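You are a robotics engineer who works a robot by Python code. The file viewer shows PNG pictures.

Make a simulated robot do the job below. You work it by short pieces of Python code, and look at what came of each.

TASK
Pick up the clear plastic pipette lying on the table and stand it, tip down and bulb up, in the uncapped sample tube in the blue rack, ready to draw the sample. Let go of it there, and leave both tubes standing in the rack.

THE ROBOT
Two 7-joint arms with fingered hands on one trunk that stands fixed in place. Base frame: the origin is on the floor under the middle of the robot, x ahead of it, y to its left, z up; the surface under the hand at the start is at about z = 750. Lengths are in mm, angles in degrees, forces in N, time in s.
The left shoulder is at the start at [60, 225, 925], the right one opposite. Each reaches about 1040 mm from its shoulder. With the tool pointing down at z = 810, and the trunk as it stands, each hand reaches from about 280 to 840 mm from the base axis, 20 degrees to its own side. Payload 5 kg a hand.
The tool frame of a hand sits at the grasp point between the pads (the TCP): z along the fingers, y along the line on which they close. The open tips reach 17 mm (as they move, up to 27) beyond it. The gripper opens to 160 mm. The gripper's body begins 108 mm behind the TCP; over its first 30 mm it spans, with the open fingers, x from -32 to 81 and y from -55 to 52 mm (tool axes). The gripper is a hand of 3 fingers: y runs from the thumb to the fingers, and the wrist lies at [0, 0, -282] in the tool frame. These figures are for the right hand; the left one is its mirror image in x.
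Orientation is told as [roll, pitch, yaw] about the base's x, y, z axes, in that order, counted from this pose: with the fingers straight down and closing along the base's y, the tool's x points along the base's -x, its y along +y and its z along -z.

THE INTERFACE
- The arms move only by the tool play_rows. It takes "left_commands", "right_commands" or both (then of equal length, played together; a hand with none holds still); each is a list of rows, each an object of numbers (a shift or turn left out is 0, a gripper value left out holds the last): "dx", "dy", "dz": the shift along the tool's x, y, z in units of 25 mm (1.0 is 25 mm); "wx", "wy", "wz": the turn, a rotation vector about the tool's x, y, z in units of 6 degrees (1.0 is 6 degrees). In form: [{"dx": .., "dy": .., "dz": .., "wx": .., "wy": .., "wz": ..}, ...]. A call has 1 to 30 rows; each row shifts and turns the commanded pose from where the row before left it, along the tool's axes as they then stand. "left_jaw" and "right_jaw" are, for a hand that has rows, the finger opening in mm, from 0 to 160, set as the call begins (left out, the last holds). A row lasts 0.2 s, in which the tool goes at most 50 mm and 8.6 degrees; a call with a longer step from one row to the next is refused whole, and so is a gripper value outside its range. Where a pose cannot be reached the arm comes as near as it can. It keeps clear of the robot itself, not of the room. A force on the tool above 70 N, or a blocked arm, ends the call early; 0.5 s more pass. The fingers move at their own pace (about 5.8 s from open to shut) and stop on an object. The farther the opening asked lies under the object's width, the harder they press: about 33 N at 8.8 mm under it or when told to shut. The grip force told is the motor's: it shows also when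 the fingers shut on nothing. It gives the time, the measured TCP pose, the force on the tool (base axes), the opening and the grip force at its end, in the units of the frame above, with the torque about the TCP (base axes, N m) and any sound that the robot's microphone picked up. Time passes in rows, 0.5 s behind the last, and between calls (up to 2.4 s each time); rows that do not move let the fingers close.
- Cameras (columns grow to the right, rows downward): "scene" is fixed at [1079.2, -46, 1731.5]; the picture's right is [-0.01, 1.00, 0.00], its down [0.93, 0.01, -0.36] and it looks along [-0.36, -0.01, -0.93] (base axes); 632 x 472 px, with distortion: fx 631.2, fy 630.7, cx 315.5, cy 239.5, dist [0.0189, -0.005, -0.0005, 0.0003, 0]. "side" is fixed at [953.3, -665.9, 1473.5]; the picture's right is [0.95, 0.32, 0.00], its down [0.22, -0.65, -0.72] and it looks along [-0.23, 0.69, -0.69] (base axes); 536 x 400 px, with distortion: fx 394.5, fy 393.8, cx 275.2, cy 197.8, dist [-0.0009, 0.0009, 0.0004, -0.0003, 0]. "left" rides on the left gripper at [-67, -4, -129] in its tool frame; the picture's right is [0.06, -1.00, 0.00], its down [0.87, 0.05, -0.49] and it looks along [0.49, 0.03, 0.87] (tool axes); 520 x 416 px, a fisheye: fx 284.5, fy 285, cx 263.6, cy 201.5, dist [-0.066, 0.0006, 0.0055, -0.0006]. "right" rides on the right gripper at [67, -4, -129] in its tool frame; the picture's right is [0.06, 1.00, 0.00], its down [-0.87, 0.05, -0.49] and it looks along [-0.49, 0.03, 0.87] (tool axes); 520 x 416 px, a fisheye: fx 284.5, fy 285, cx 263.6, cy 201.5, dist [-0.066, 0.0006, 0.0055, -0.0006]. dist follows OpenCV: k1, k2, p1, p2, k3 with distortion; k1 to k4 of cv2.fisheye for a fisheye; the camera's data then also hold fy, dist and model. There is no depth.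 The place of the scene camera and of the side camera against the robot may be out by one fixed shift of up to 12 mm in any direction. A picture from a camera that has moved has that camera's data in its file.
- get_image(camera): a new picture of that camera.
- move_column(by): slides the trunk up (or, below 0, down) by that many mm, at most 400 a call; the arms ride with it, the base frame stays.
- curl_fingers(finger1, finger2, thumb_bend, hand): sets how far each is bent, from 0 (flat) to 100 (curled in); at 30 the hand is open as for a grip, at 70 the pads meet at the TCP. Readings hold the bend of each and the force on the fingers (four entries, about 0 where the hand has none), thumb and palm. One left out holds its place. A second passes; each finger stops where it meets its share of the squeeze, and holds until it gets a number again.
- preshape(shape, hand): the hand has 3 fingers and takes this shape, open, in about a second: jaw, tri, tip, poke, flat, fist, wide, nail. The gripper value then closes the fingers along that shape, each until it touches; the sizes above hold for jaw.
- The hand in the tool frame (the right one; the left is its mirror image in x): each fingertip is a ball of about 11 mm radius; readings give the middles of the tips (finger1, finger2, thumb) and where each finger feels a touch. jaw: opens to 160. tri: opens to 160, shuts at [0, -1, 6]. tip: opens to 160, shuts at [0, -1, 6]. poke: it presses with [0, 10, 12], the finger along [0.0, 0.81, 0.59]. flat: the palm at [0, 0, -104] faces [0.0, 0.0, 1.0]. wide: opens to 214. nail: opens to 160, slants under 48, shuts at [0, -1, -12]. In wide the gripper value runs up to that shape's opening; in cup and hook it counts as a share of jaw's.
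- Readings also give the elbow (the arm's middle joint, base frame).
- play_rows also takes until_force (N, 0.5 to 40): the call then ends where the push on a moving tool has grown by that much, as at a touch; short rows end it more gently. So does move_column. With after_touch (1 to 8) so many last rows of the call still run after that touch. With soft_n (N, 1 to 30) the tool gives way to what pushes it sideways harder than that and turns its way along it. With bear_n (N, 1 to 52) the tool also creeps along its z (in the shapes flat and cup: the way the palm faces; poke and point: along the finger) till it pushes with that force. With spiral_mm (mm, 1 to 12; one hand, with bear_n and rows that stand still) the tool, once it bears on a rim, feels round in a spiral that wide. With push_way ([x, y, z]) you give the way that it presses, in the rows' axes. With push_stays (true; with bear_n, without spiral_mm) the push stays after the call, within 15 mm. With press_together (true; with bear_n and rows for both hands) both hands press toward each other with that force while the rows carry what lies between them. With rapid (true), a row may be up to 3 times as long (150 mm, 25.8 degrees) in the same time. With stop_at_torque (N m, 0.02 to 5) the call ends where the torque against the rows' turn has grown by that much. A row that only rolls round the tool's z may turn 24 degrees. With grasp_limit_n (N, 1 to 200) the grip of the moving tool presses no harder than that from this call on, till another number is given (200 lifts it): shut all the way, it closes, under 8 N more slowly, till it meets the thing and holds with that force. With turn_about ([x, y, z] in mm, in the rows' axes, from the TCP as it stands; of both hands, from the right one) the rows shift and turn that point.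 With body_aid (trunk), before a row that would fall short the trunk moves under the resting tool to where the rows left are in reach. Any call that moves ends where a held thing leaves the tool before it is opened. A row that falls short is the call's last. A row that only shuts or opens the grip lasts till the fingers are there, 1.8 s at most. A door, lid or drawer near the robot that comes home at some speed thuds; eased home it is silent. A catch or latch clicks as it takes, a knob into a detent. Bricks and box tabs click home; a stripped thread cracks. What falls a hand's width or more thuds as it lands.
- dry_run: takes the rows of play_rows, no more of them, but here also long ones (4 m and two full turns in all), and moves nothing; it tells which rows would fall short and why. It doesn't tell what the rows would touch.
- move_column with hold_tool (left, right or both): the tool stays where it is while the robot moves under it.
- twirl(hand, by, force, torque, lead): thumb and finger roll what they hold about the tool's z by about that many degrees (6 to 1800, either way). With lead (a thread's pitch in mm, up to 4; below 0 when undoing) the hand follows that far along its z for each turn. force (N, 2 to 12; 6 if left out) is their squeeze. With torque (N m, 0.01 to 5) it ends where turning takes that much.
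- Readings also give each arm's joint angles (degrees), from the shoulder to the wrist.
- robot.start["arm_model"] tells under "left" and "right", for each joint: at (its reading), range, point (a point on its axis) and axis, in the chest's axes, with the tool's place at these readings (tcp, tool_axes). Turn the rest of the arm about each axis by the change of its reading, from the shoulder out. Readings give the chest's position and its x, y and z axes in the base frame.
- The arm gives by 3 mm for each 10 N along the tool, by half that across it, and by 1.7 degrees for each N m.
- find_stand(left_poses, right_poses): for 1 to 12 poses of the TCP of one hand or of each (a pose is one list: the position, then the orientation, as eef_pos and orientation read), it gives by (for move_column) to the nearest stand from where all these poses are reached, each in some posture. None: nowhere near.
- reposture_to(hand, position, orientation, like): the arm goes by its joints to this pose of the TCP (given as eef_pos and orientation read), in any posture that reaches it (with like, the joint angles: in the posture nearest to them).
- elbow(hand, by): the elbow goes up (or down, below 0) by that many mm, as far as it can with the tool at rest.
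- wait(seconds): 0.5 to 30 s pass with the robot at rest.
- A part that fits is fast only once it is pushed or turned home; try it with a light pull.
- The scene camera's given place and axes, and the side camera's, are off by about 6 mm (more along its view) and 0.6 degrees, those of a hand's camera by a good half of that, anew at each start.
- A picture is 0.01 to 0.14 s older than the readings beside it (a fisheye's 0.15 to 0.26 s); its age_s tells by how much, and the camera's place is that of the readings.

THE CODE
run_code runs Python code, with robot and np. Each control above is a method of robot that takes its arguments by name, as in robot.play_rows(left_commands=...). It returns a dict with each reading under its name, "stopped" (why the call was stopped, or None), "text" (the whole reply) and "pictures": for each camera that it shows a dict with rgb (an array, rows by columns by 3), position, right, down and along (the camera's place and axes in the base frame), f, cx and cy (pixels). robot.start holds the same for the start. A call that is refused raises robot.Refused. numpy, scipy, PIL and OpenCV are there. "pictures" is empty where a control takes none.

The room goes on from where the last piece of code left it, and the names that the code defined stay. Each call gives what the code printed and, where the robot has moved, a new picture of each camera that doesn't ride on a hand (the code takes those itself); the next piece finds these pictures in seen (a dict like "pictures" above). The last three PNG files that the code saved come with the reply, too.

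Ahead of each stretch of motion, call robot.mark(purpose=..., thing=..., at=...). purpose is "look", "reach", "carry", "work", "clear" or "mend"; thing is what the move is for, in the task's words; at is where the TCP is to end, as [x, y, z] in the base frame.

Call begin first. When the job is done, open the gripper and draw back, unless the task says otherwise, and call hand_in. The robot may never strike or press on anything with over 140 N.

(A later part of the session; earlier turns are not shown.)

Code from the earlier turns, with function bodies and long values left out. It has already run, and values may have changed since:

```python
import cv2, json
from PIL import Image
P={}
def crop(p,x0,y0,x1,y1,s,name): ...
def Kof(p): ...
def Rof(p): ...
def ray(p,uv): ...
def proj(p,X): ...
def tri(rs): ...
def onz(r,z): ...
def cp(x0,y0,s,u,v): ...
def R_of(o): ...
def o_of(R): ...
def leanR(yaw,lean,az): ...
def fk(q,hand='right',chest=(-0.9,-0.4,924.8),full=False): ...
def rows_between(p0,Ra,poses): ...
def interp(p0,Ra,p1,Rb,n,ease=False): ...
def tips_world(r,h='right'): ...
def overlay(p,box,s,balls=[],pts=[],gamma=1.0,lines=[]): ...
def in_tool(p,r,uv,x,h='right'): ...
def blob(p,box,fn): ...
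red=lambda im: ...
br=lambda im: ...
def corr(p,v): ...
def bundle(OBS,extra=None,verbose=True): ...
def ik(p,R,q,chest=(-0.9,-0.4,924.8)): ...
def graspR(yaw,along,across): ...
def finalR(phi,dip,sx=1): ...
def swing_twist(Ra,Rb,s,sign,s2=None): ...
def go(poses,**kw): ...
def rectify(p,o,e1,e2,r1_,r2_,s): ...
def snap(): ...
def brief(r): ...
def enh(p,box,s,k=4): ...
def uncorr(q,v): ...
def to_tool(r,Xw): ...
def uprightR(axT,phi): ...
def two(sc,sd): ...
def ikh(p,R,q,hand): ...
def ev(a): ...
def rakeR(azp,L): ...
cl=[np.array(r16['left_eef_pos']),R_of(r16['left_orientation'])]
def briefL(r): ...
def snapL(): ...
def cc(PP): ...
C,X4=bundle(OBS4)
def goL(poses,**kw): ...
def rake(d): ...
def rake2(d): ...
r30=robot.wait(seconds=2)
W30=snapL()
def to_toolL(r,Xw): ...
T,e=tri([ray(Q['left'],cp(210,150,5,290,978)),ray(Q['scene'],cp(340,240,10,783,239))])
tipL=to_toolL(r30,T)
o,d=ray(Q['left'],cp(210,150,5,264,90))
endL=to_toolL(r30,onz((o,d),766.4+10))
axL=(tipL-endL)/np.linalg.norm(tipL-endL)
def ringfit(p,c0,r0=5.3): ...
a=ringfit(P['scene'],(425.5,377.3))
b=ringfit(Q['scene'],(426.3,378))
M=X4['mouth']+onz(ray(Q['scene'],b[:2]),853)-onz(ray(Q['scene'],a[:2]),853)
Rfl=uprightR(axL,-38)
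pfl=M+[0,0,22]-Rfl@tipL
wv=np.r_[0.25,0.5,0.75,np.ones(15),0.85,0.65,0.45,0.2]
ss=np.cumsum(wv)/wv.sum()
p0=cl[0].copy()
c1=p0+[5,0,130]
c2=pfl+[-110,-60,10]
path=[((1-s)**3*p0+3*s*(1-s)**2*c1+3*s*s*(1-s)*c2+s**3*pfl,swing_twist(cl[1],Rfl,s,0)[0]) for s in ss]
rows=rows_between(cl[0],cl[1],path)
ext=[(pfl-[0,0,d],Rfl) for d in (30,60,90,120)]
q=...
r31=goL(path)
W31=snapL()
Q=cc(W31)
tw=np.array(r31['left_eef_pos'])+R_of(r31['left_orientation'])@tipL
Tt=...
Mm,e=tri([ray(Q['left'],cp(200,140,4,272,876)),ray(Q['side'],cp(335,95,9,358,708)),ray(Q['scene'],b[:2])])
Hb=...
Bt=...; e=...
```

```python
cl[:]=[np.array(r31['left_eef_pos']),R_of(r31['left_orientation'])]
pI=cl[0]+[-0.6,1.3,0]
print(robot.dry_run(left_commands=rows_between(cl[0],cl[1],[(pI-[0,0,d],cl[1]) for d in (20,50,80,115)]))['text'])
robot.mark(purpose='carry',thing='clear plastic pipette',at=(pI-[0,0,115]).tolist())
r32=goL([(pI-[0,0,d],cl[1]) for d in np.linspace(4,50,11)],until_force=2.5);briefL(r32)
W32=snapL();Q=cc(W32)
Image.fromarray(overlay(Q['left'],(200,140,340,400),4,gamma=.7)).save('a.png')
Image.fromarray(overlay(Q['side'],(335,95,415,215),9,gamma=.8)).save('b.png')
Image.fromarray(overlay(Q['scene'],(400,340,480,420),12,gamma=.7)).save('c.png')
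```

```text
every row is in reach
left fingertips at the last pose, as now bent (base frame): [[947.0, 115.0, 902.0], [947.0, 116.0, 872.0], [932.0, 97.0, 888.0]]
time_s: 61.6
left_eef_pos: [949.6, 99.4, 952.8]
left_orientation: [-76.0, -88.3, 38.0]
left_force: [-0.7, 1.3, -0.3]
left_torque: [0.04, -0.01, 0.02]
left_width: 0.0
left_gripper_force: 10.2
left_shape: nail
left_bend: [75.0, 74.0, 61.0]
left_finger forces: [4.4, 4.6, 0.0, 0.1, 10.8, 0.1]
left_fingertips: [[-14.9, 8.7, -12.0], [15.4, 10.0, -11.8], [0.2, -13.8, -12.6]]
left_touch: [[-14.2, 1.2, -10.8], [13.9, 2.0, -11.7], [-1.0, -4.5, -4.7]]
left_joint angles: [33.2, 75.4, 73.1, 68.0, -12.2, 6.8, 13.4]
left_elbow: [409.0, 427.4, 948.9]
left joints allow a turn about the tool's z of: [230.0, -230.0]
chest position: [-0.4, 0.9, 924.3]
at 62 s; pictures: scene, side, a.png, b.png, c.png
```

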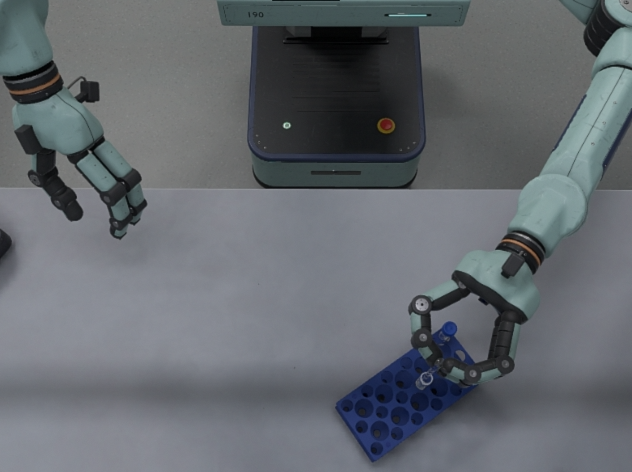

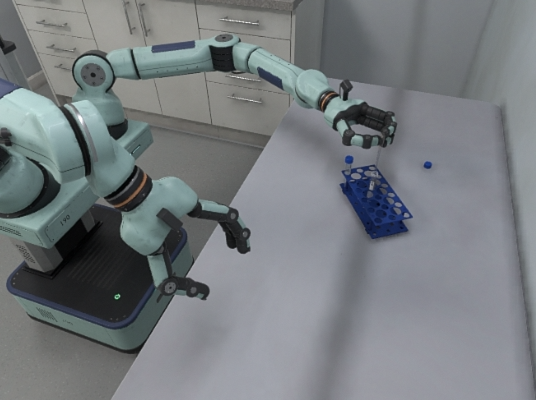

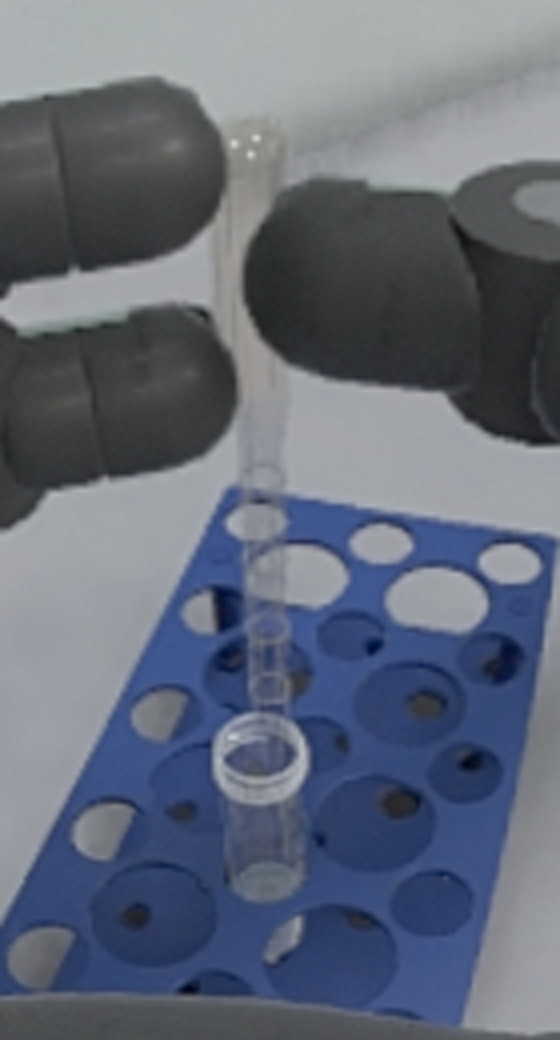

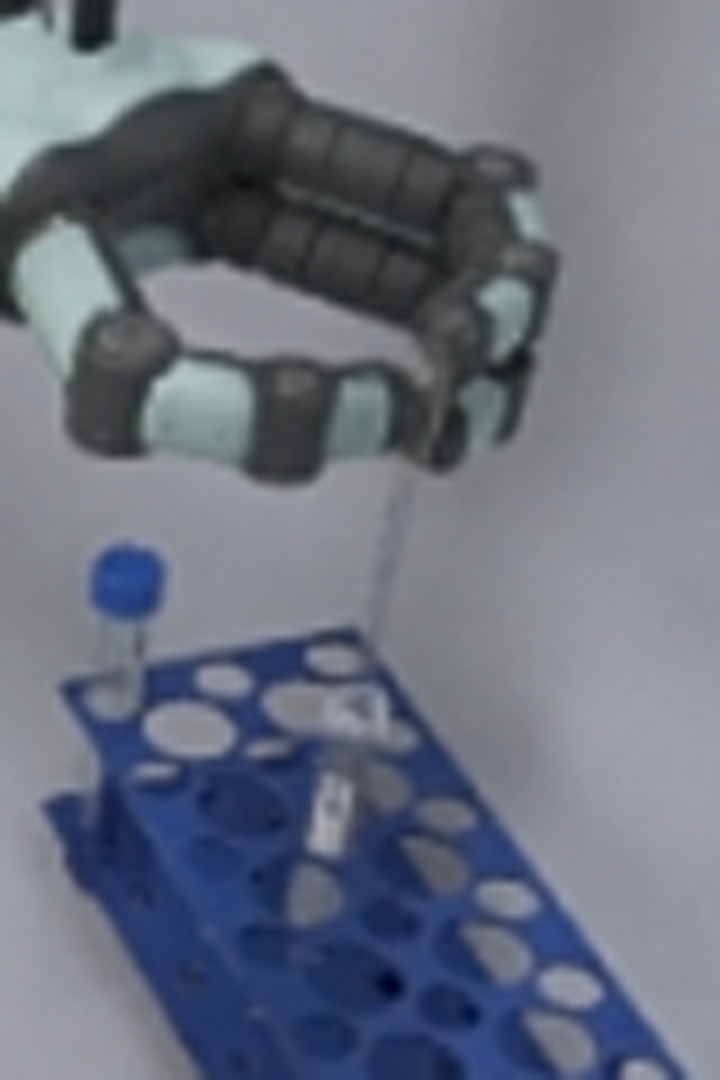

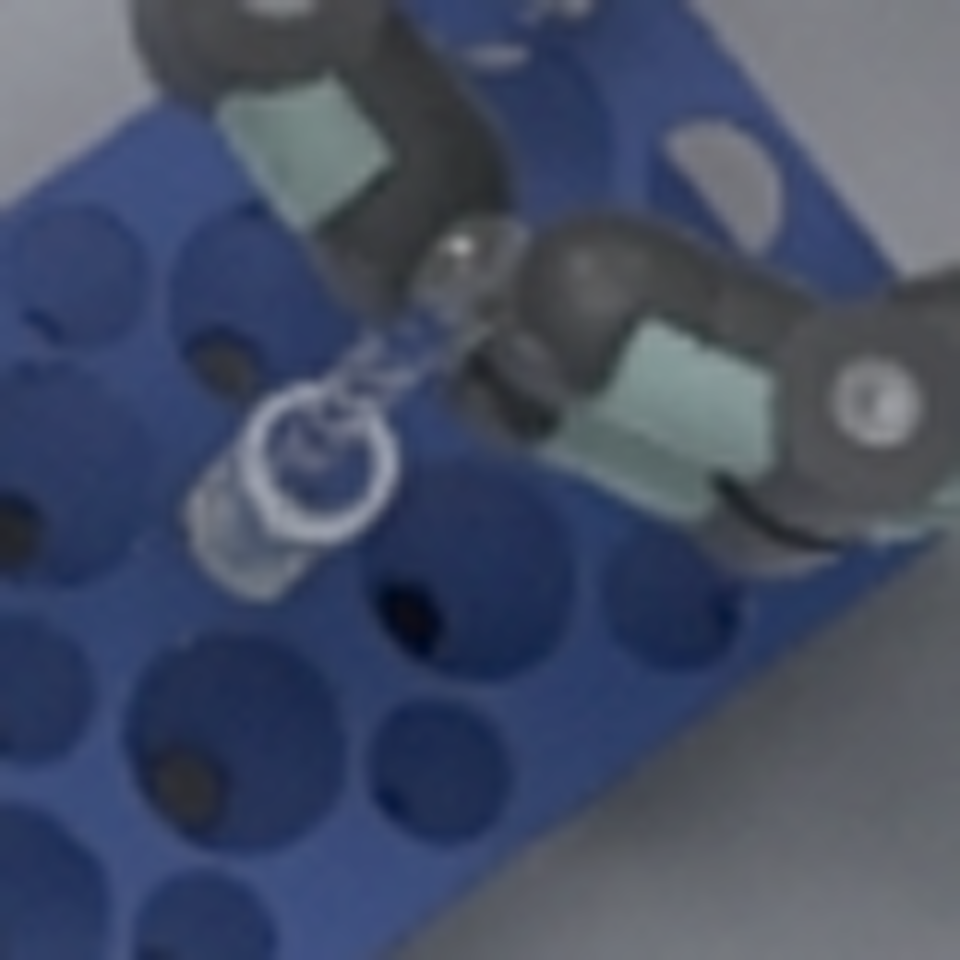

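```python
p0=cl[0].copy()
dz=np.cumsum([4.8]*11+[4,3,2.5,2])
r33=goL([(p0+np.array([1.8,1.4,0])*min(1,d/10)-[0,0,d],cl[1]) for d in dz],until_force=2);briefL(r33)
W33=snapL();Q=cc(W33)
Image.fromarray(overlay(Q['left'],(170,140,370,400),4,gamma=.7)).save('a.png')
Image.fromarray(overlay(Q['side'],(315,105,415,215),9,gamma=.8)).save('b.png')
Image.fromarray(overlay(Q['scene'],(390,295,510,415),8,gamma=.7)).save('c.png')
```

```text
time_s: 65.0
left_eef_pos: [951.2, 100.7, 887.5]
left_orientation: [-75.3, -88.3, 37.5]
left_force: [-0.2, 0.0, 0.0]
left_torque: [0.01, 0.01, 0.02]
left_width: 0.0
left_gripper_force: 10.1
left_shape: nail
left_bend: [75.0, 74.0, 61.0]
left_finger forces: [4.4, 4.5, 0.1, 0.1, 10.9, 0.0]
left_fingertips: [[-14.9, 8.7, -12.0], [15.4, 10.0, -11.8], [0.2, -13.8, -12.6]]
left_touch: [[-13.7, 1.2, -11.1], [14.4, 1.7, -10.9], [-0.6, -5.1, -5.3]]
left_joint angles: [35.4, 83.4, 76.3, 67.4, -15.4, 7.3, 7.5]
left_elbow: [408.0, 426.6, 892.6]
left joints allow a turn about the tool's z of: [220.0, -240.0]
chest position: [-0.3, 0.9, 924.3]
at 65 s; pictures: scene, side, a.png, b.png, c.png
```

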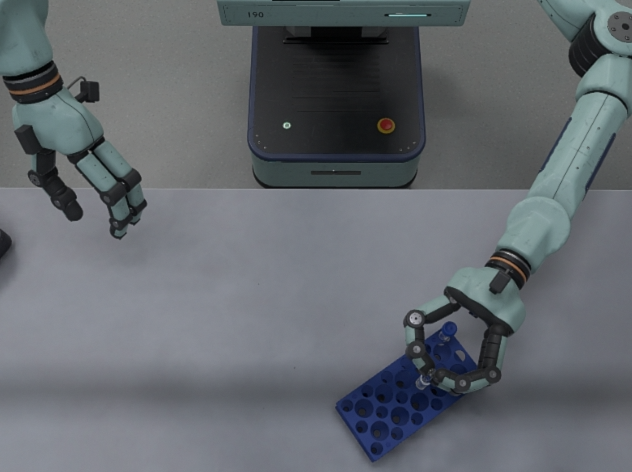

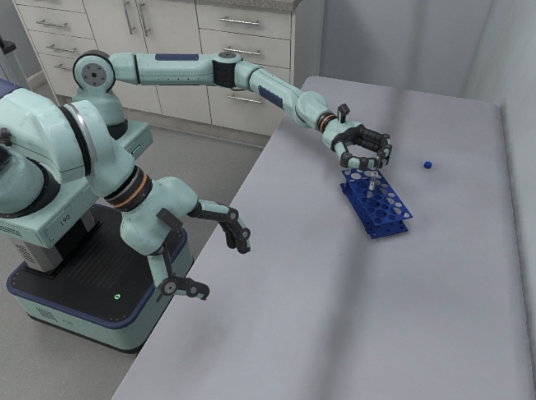

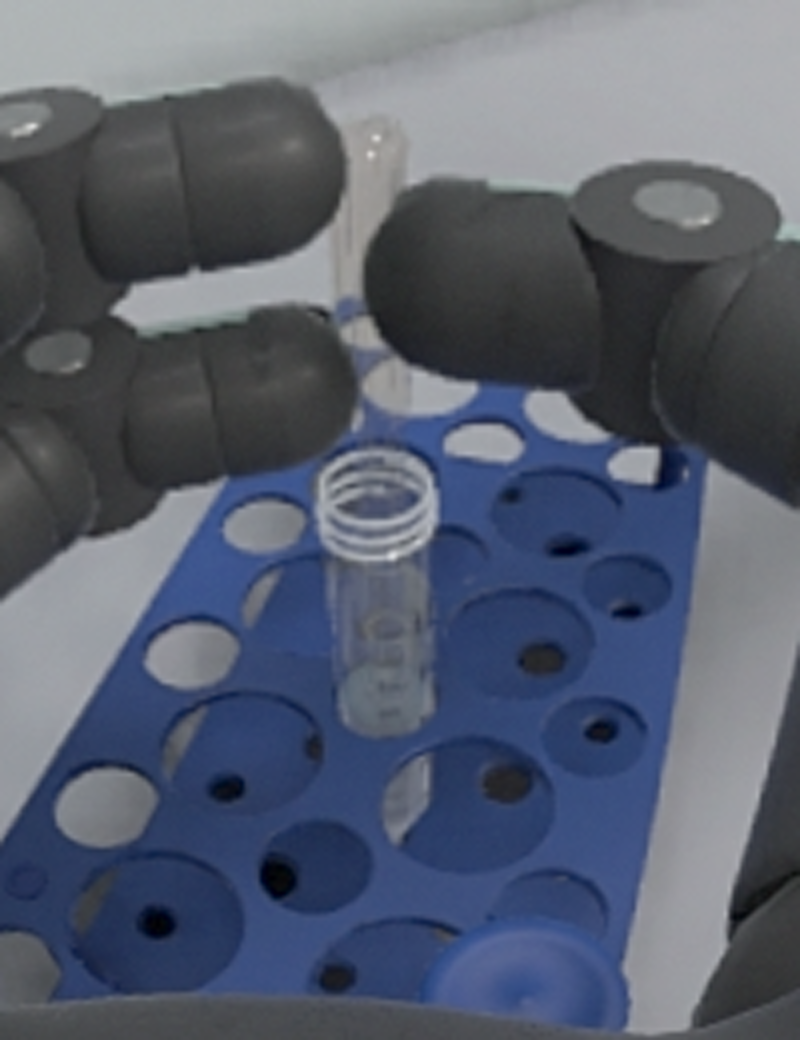

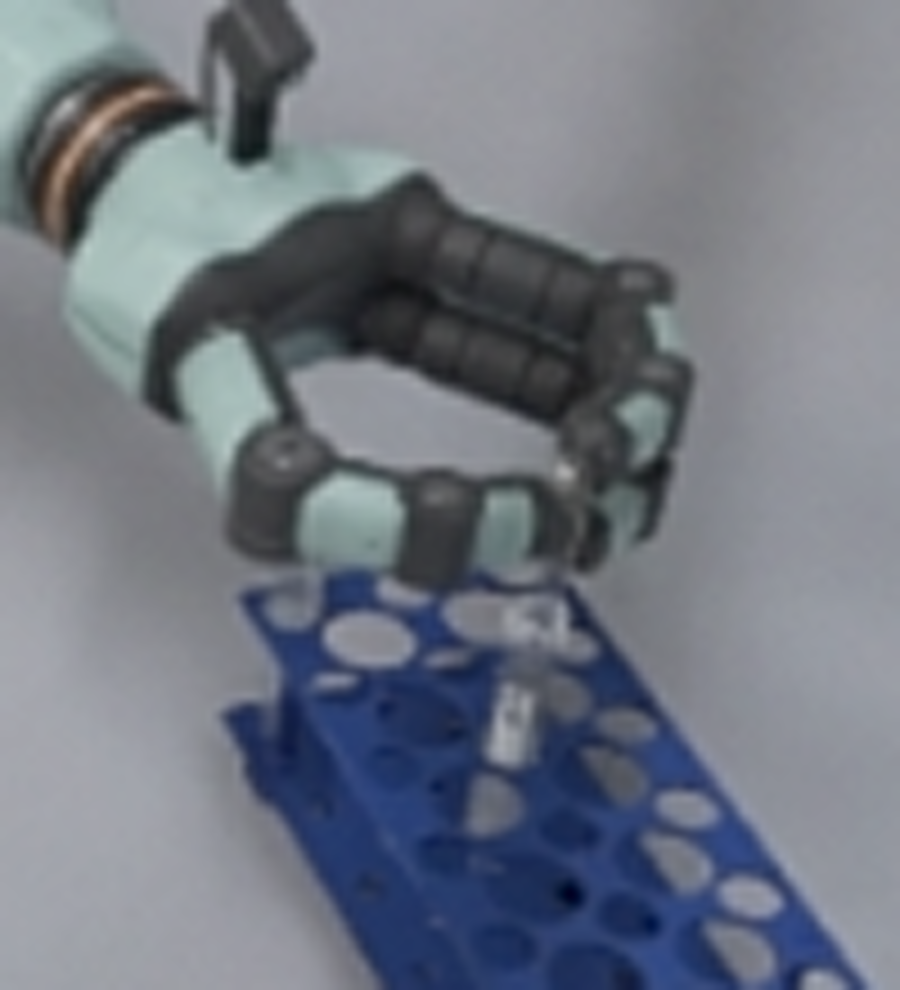

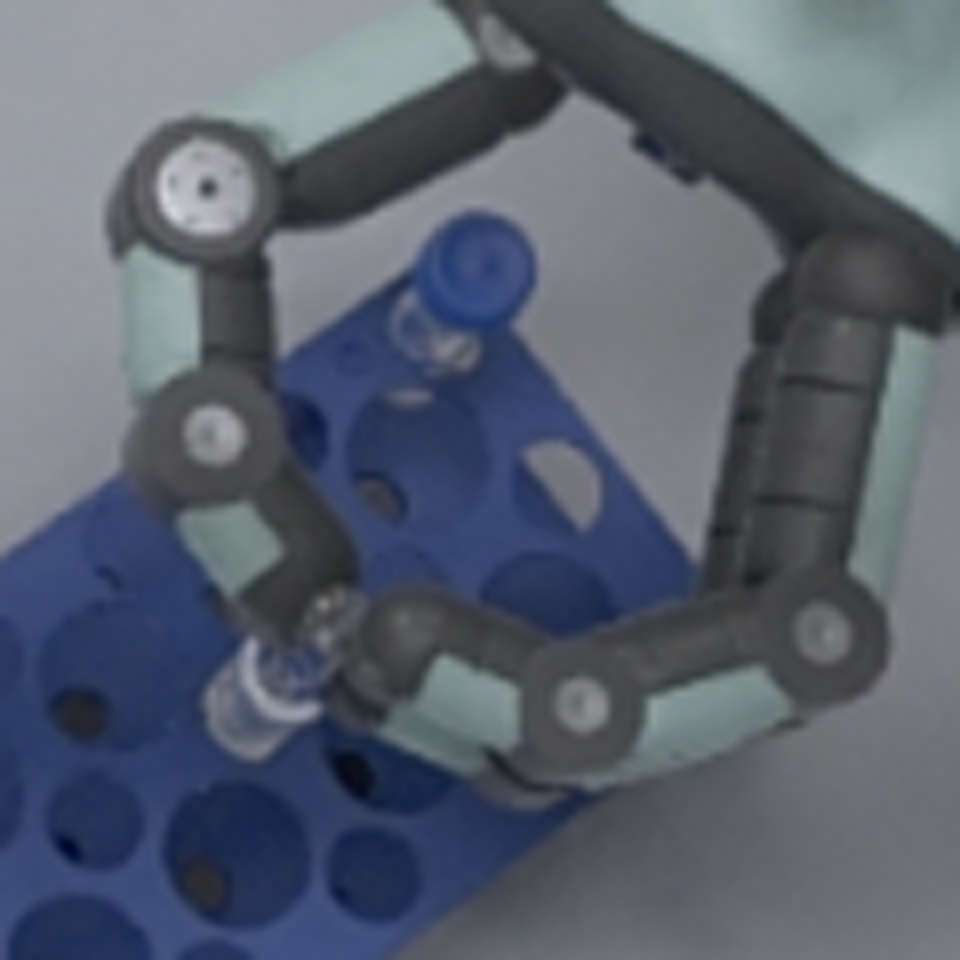

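```python
robot.mark(purpose='clear',thing='clear plastic pipette',at=cl[0].tolist())
r34=robot.play_rows(left_commands=[{'dz':0}]*6,left_jaw=44);briefL(r34)
W34=snapL();Q=cc(W34)
Image.fromarray(overlay(Q['left'],(140,140,400,400),4,gamma=.7)).save('a.png')
Image.fromarray(overlay(Q['side'],(315,105,415,215),9,gamma=.8)).save('b.png')
Image.fromarray(overlay(Q['scene'],(390,295,510,415),8,gamma=.7)).save('c.png')
```

```text
time_s: 67.6
left_eef_pos: [951.1, 100.5, 887.7]
left_orientation: [-75.6, -88.2, 37.7]
left_force: [-0.2, -0.3, 0.7]
left_mean force: [-0.13, 0.01, -0.07]
left_torque: [0.01, 0.02, 0.04]
left_width: 42.0
left_gripper_force: 0.1
left_shape: nail
left_bend: [64.0, 63.0, 50.0]
left_finger forces: [0.0, 0.0, 0.1, 0.0, 0.1, 0.1]
left_fingertips: [[-14.3, 31.9, -12.5], [14.7, 32.0, -12.9], [0.6, -33.8, -12.4]]
left_joint angles: [35.4, 83.4, 76.3, 67.4, -15.3, 7.3, 7.6]
left_elbow: [408.0, 426.6, 892.6]
left joints allow a turn about the tool's z of: [220.0, -240.0]
chest position: [-0.4, 0.9, 924.3]
at 68 s; pictures: scene, side, a.png, b.png, c.png
```

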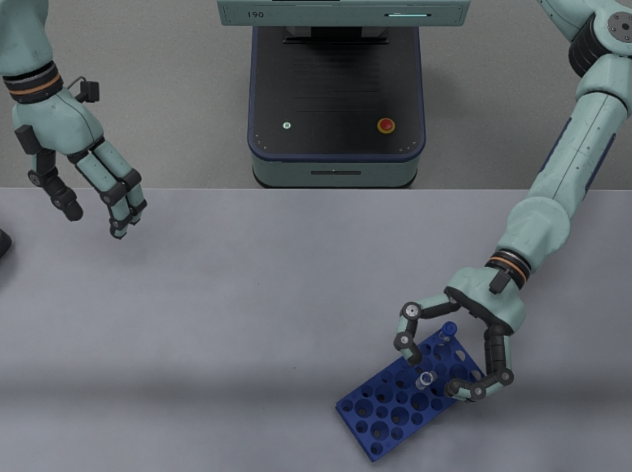

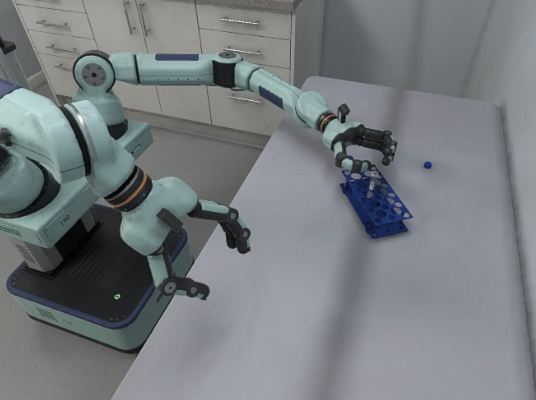

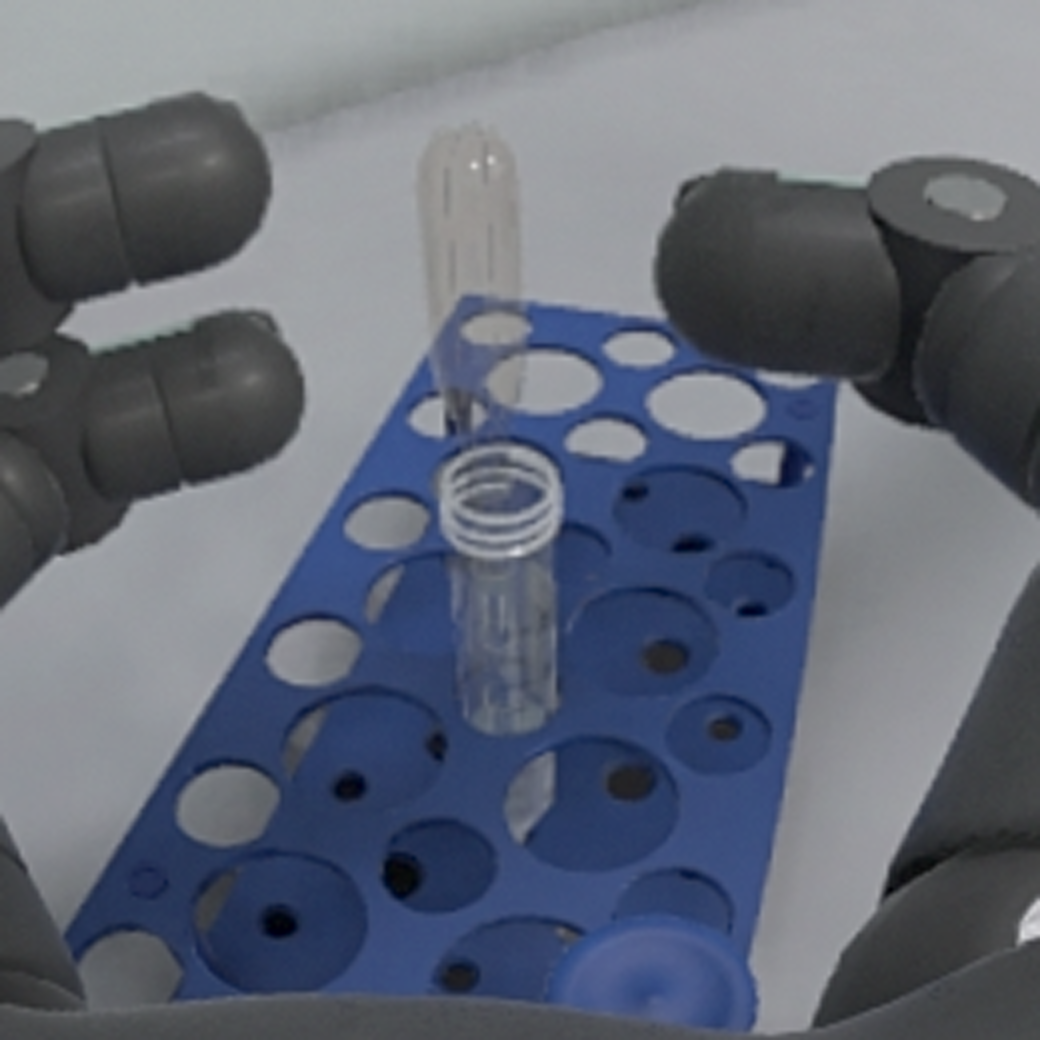

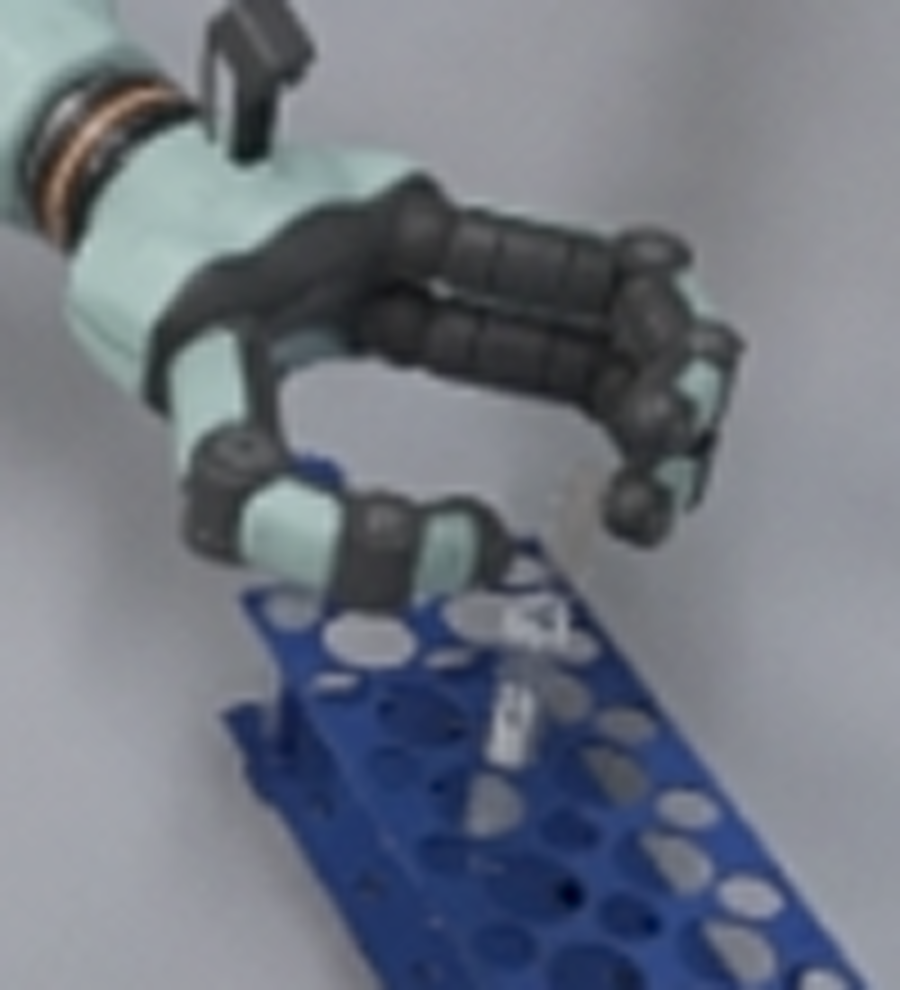

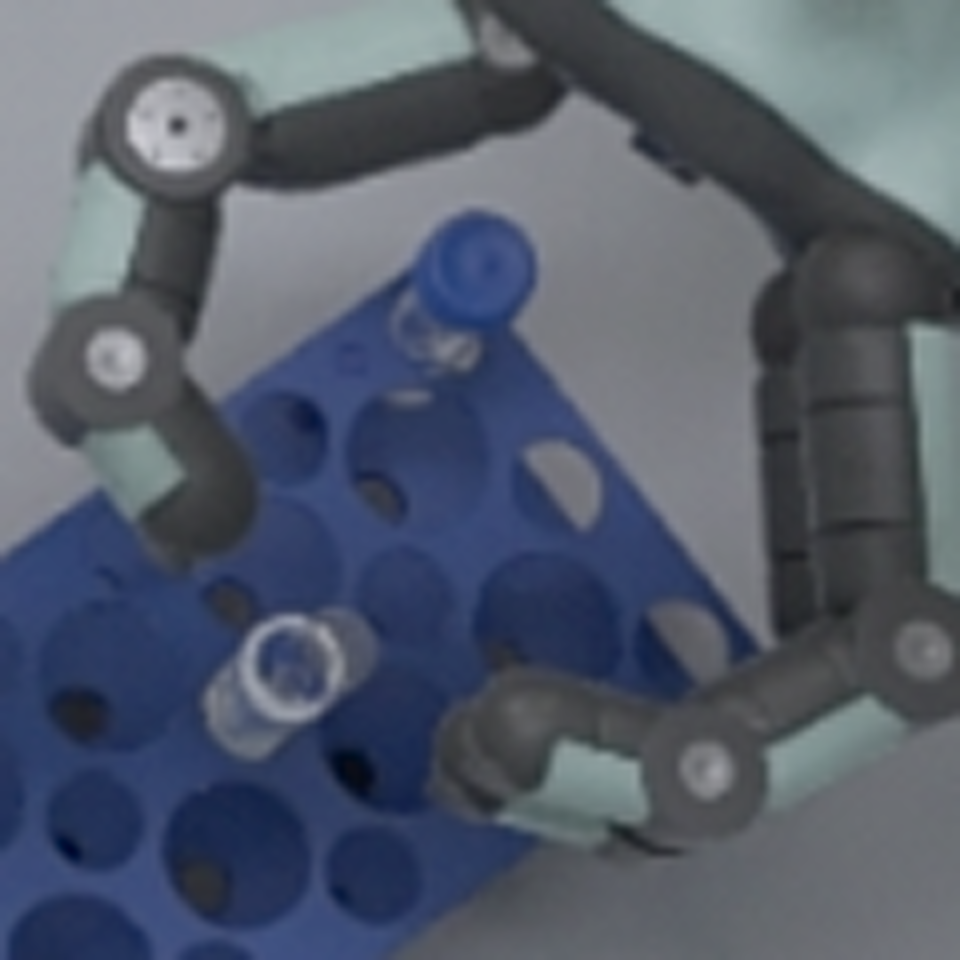

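```python
p0=cl[0].copy();pe=p0-ev(-38)*110+[0,0,120];c1=p0+[0,0,80]
path=[]
for i in range(12):
    s=0.5-0.5*np.cos(np.pi*(i+1)/12);path.append(((1-s)**2*p0+2*s*(1-s)*c1+s*s*pe,cl[1]))
t=robot.dry_run(left_commands=rows_between(cl[0],cl[1],path))['text'];print(t)
assert t.startswith('every row')
robot.mark(purpose='clear',thing='clear plastic pipette',at=pe.tolist())
r35=goL(path,left_jaw=100);briefL(r35)
W35=snapL();Q=cc(W35)
Image.fromarray(overlay(Q['left'],(190,180,350,380),5,gamma=.7)).save('a.png')
Image.fromarray(np.hstack([overlay(p,(325,135,445,250),5,gamma=.8) for p in (P['side'],Q['side'])])).save('b.png')
Image.fromarray(np.hstack([overlay(p,(325,305,500,470),4,gamma=.7) for p in (P['scene'],Q['scene'])])).save('c.png')
print(ringfit(P['scene'],(425.5,377.3)),ringfit(Q['scene'],(426.3,378)))
```

```text
every row is in reach
left fingertips at the last pose, as now bent (base frame): [[875.0, 202.0, 1022.0], [874.0, 202.0, 992.0], [833.0, 151.0, 1009.0]]
time_s: 70.9
left_eef_pos: [864.9, 168.6, 1007.5]
left_orientation: [-75.6, -88.2, 37.7]
left_force: [0.4, -0.4, -0.4]
left_torque: [0.02, -0.03, -0.01]
left_width: 98.2
left_gripper_force: 0.0
left_shape: nail
left_bend: [45.0, 45.0, 46.0]
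left_finger forces: [0.0, 0.0, 0.1, 0.0, 0.0, 0.1]
left_fingertips: [[-15.1, 59.2, 6.2], [15.2, 60.1, 6.1], [0.0, -62.0, 5.8]]
left_joint angles: [48.2, 63.7, 76.5, 87.6, -6.6, 3.4, 17.2]
left_elbow: [329.6, 514.0, 999.4]
left joints allow a turn about the tool's z of: [250.0, -240.0]
chest position: [-0.4, 1.0, 924.3]
[425.43 377.35   5.59] [426.04 377.88   5.67]
at 71 s; pictures: scene, side, a.png, b.png, c.png
```

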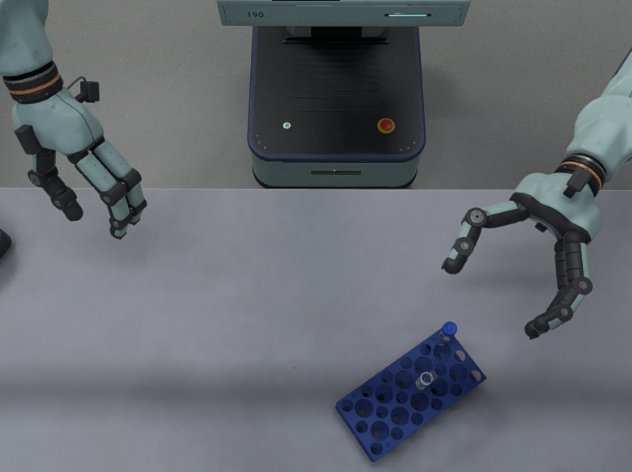

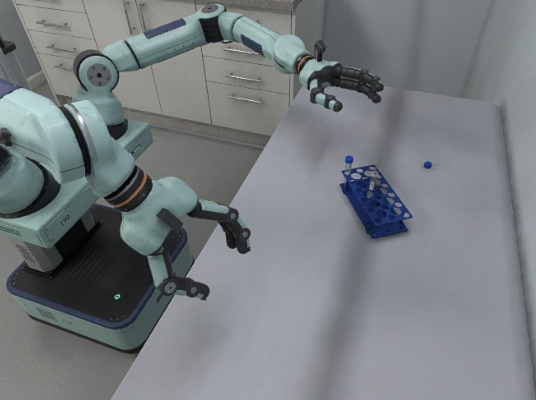

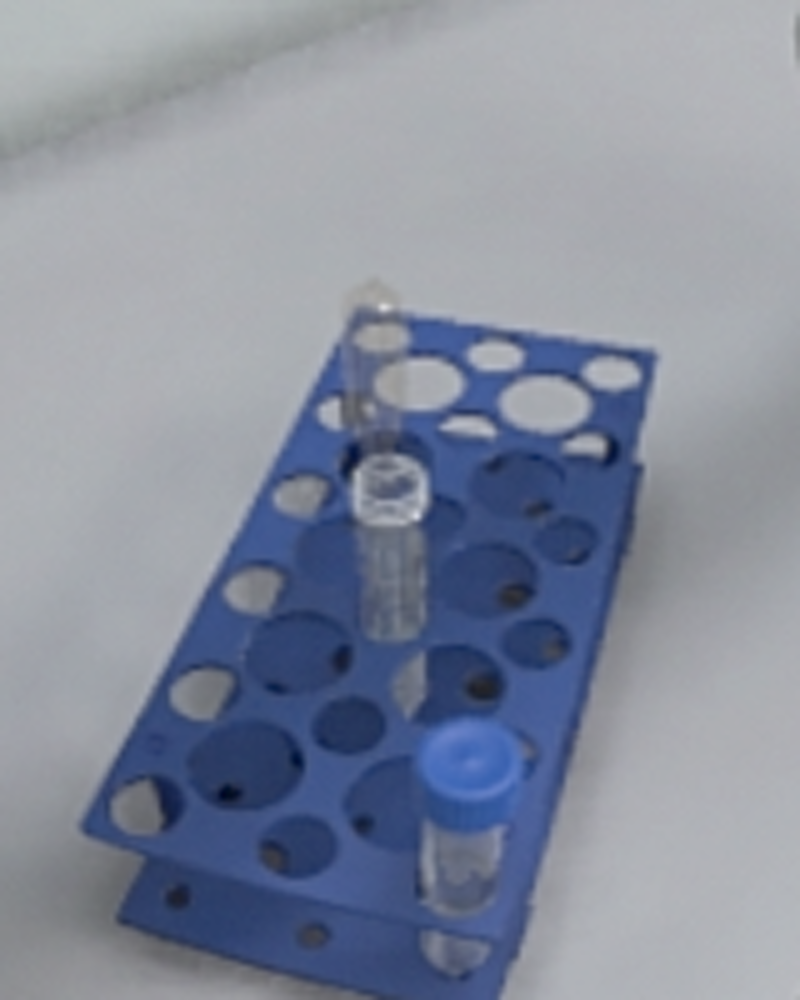

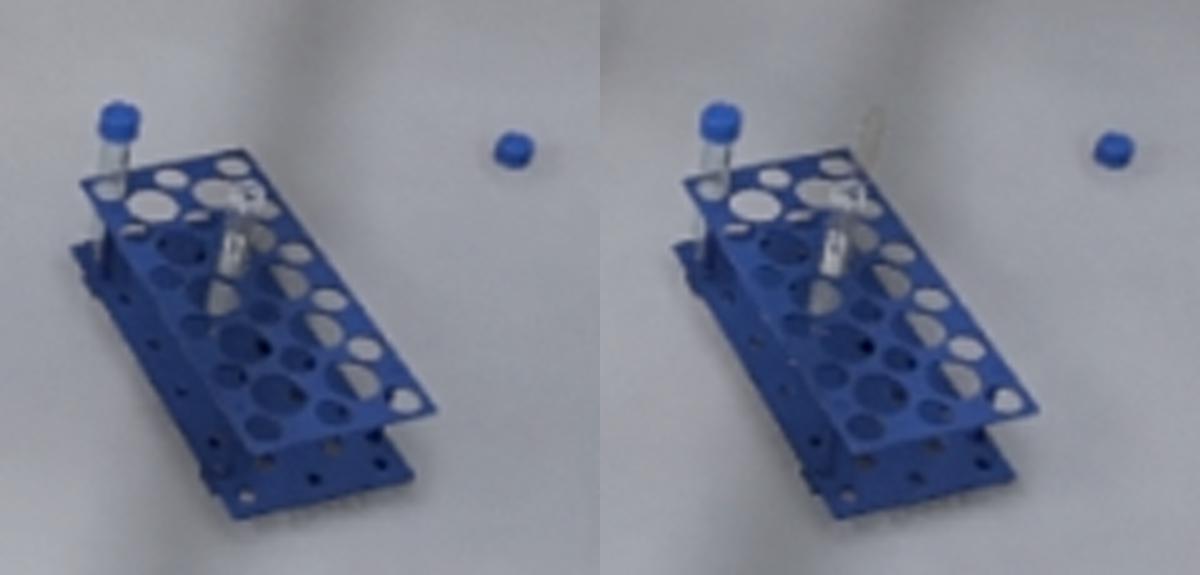

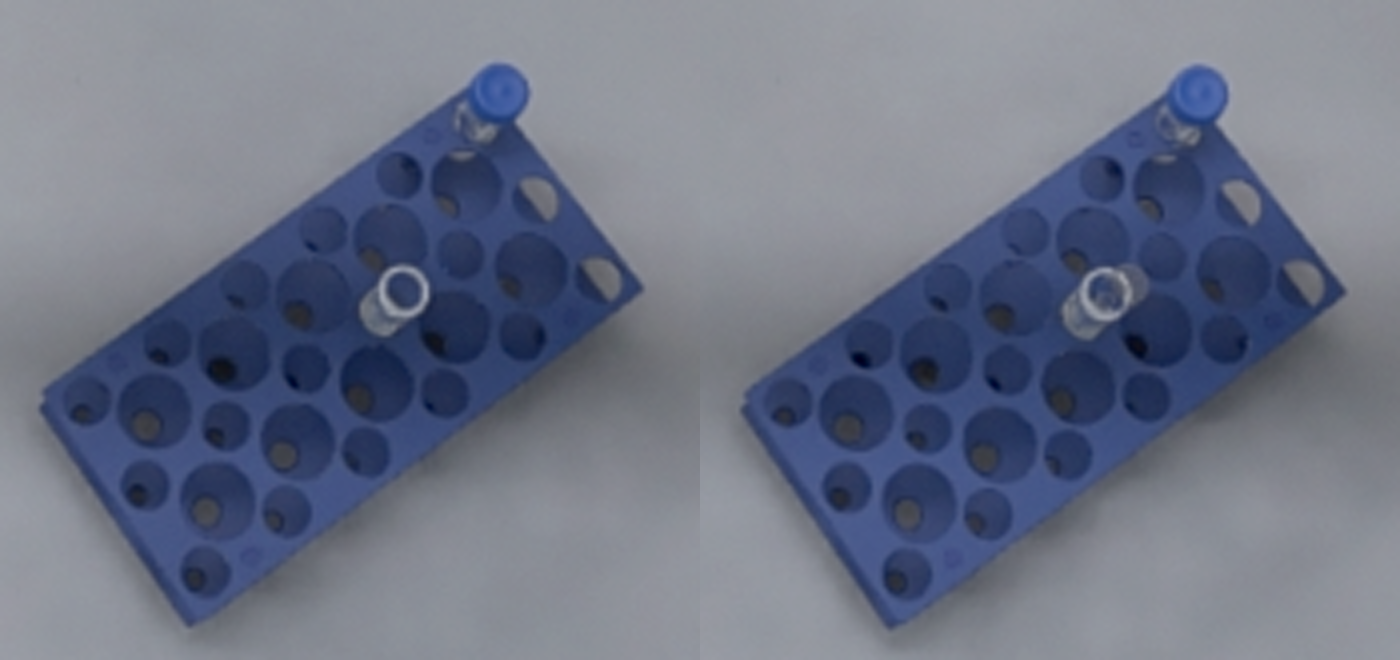

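```python
def sat(p,box,s,k=2.2):
    x0,y0,x1,y1=box;im=p['rgb'][y0:y1,x0:x1].astype(float)
    im=np.clip((im-20)*k,0,255).astype(np.uint8)
    return cv2.resize(im,None,fx=s,fy=s,interpolation=cv2.INTER_CUBIC)
Image.fromarray(np.hstack([sat(W['left'],(240,245,295,360),9) for W in (W33,W34)])).save('a.png')
Image.fromarray(np.hstack([sat(W['side'],(358,165,382,215),12) for W in (P,W31,W33,W34,W35)])).save('b.png')
Image.fromarray(np.hstack([sat(W31['left'],(250,340,290,400),11),sat(W32['left'],(246,312,286,372),11),sat(W35['left'],(248,265,288,325),11)])).save('c.png')
```

```text
at 71 s; pictures: a.png, b.png, c.png
```

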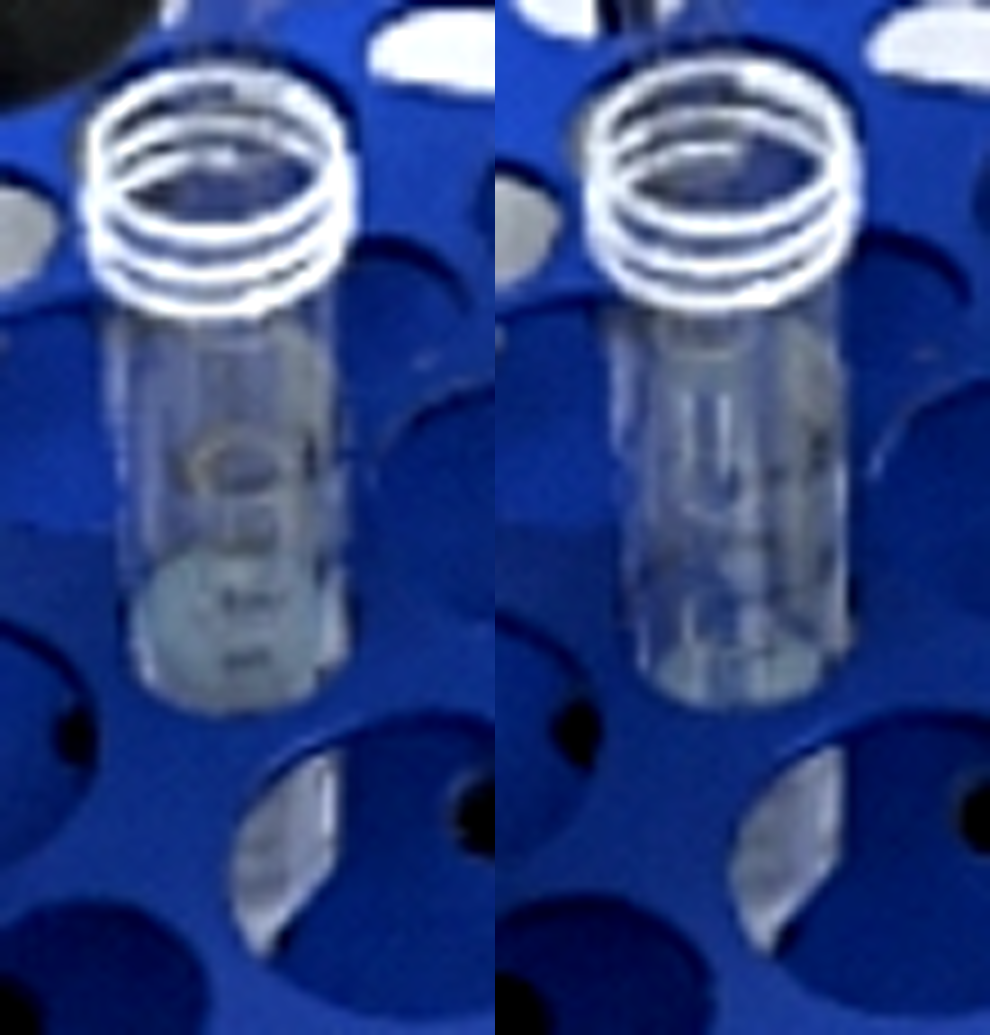

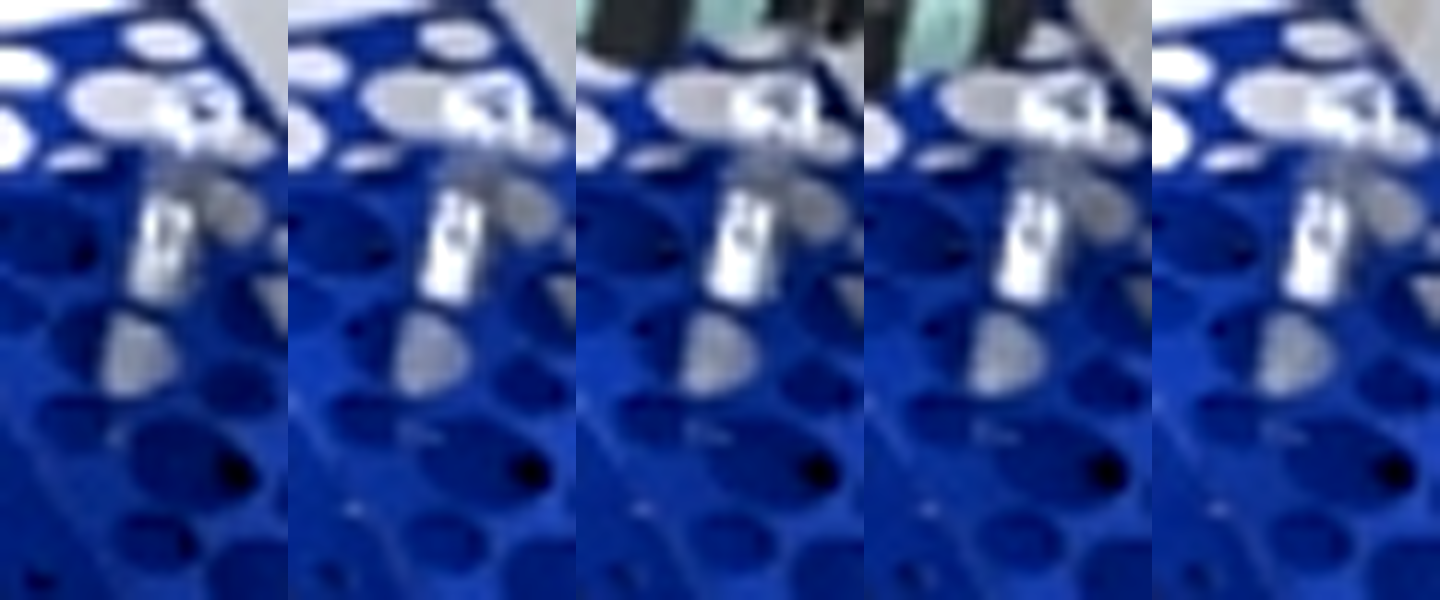

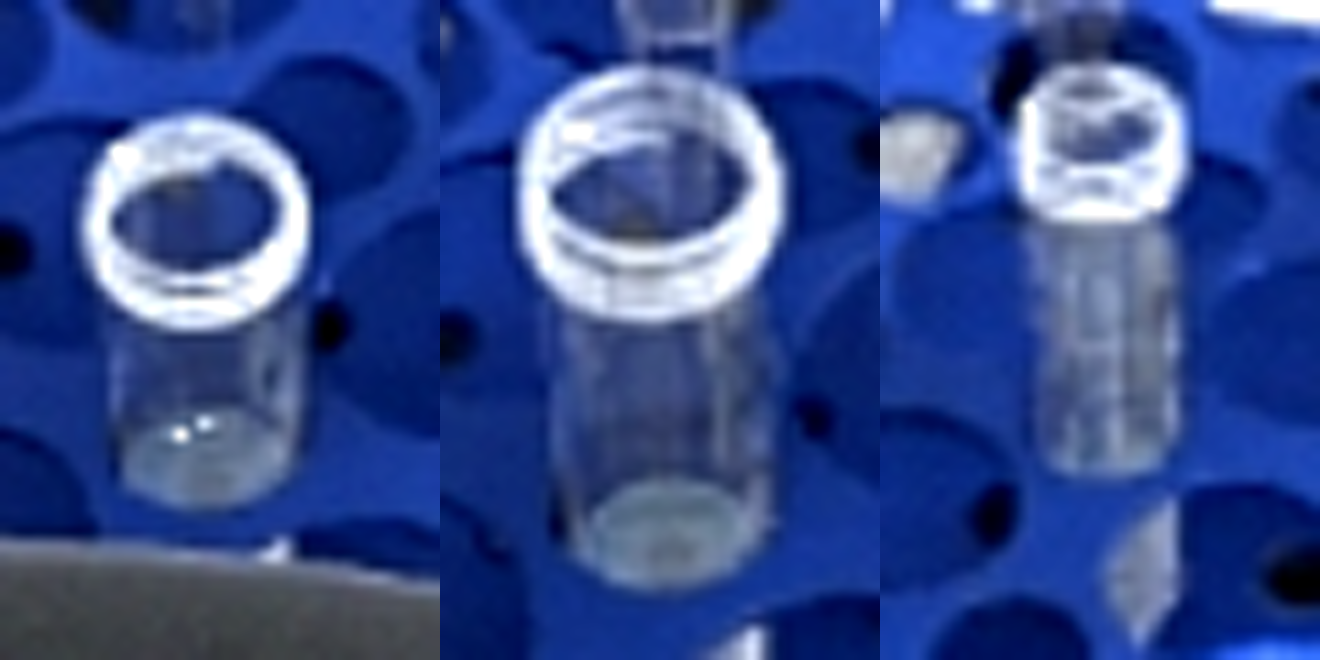

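```python
Q4=cc(W34);Q5=cc(W35);Q3=cc(W33);Q2=cc(W32)
Bc,e=tri([ray(Q4['left'],cp(140,140,4,468,174)),ray(Q4['scene'],cp(390,295,8,342,640)),ray(Q5['left'],cp(190,180,5,373,308)),ray(Q5['side'],cp(325,135,5,275,117))]);print(Bc,e,to_toolL(r34,Bc))
def level(p,uv):
    return tri([ray(p,uv),(Mm,np.array([0,0,1.]))])[0][2]
print('level before',level(Q2['left'],cp(246,312,11,670-440,545)),'immersed',level(Q3['left'],cp(240,245,9,235,630)),'now',level(Q4['left'],cp(240,245,9,737-495,716)))
Rm=cl[1];tgt=Bc.copy();tgt[:2]=0.5*(Bc[:2]+Mm[:2])
pm=tgt-Rm@np.array([-16.3,-2.3,-10.5]);print(pm,r34['left_eef_pos'],Rm.T@(X4['cap']+[.8,.8,0]-pm),Rm.T@(Mm-pm),Rm.T@(Bc-pm))
```

```text
[947.24 104.85 899.89] [np.float64(0.9), np.float64(1.4), np.float64(0.8), np.float64(0.5)] [-12.18   0.69  -5.81]
level before 792.9165704835159 immersed 801.373018803494 now 789.6754339372606
[954.62  99.33 883.46] [951.1, 100.5, 887.7] [ 29.01 -16.41 -91.46] [ 31.05  -2.57 -11.34] [-16.36  -0.67  -9.32]
at 71 s; pictures: none, as the robot has not moved
```

```python
cl[:]=[np.array(r35['left_eef_pos']),R_of(r35['left_orientation'])]
pm=np.array([955.0,99.2,884.4]);p0=cl[0].copy();c1=pm+[0,0,70]
path=[]
for i in range(13):
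    s=0.5-0.5*np.cos(np.pi*(i+1)/13);path.append(((1-s)**2*p0+2*s*(1-s)*c1+s*s*pm,cl[1]))
robot.mark(purpose='mend',thing='clear plastic pipette',at=pm.tolist())
r36=goL(path,left_jaw=34);briefL(r36);print(to_toolL(r36,Bc),to_toolL(r36,Mm))
W36=snapL();Q=cc(W36)
Image.fromarray(overlay(Q['left'],(140,140,400,400),4,gamma=.7)).save('a.png')
Image.fromarray(overlay(Q['side'],(315,105,415,215),9,gamma=.8)).save('b.png')
Image.fromarray(overlay(Q['scene'],(390,295,510,415),8,gamma=.7)).save('c.png')
```

```text
time_s: 73.8
left_eef_pos: [954.9, 100.2, 885.4]
left_orientation: [-75.4, -88.4, 37.6]
left_force: [0.2, 0.2, 0.0]
left_torque: [0.01, -0.03, 0.0]
left_width: 35.1
left_gripper_force: 0.2
left_shape: nail
left_bend: [66.0, 66.0, 52.0]
left_finger forces: [0.1, 0.1, 0.0, 0.0, 0.0, 0.0]
left_fingertips: [[-15.4, 28.3, -12.0], [15.5, 26.2, -11.1], [0.4, -29.8, -12.4]]
left_joint angles: [34.9, 83.9, 76.4, 66.1, -14.3, 8.1, 5.7]
left_elbow: [410.8, 424.9, 888.8]
left joints allow a turn about the tool's z of: [220.0, -240.0]
chest position: [-0.3, 0.9, 924.3]
[-14.4   -1.41  -9.  ] [ 33.    -3.39 -11.03]
at 74 s; pictures: scene, side, a.png, b.png, c.png
```

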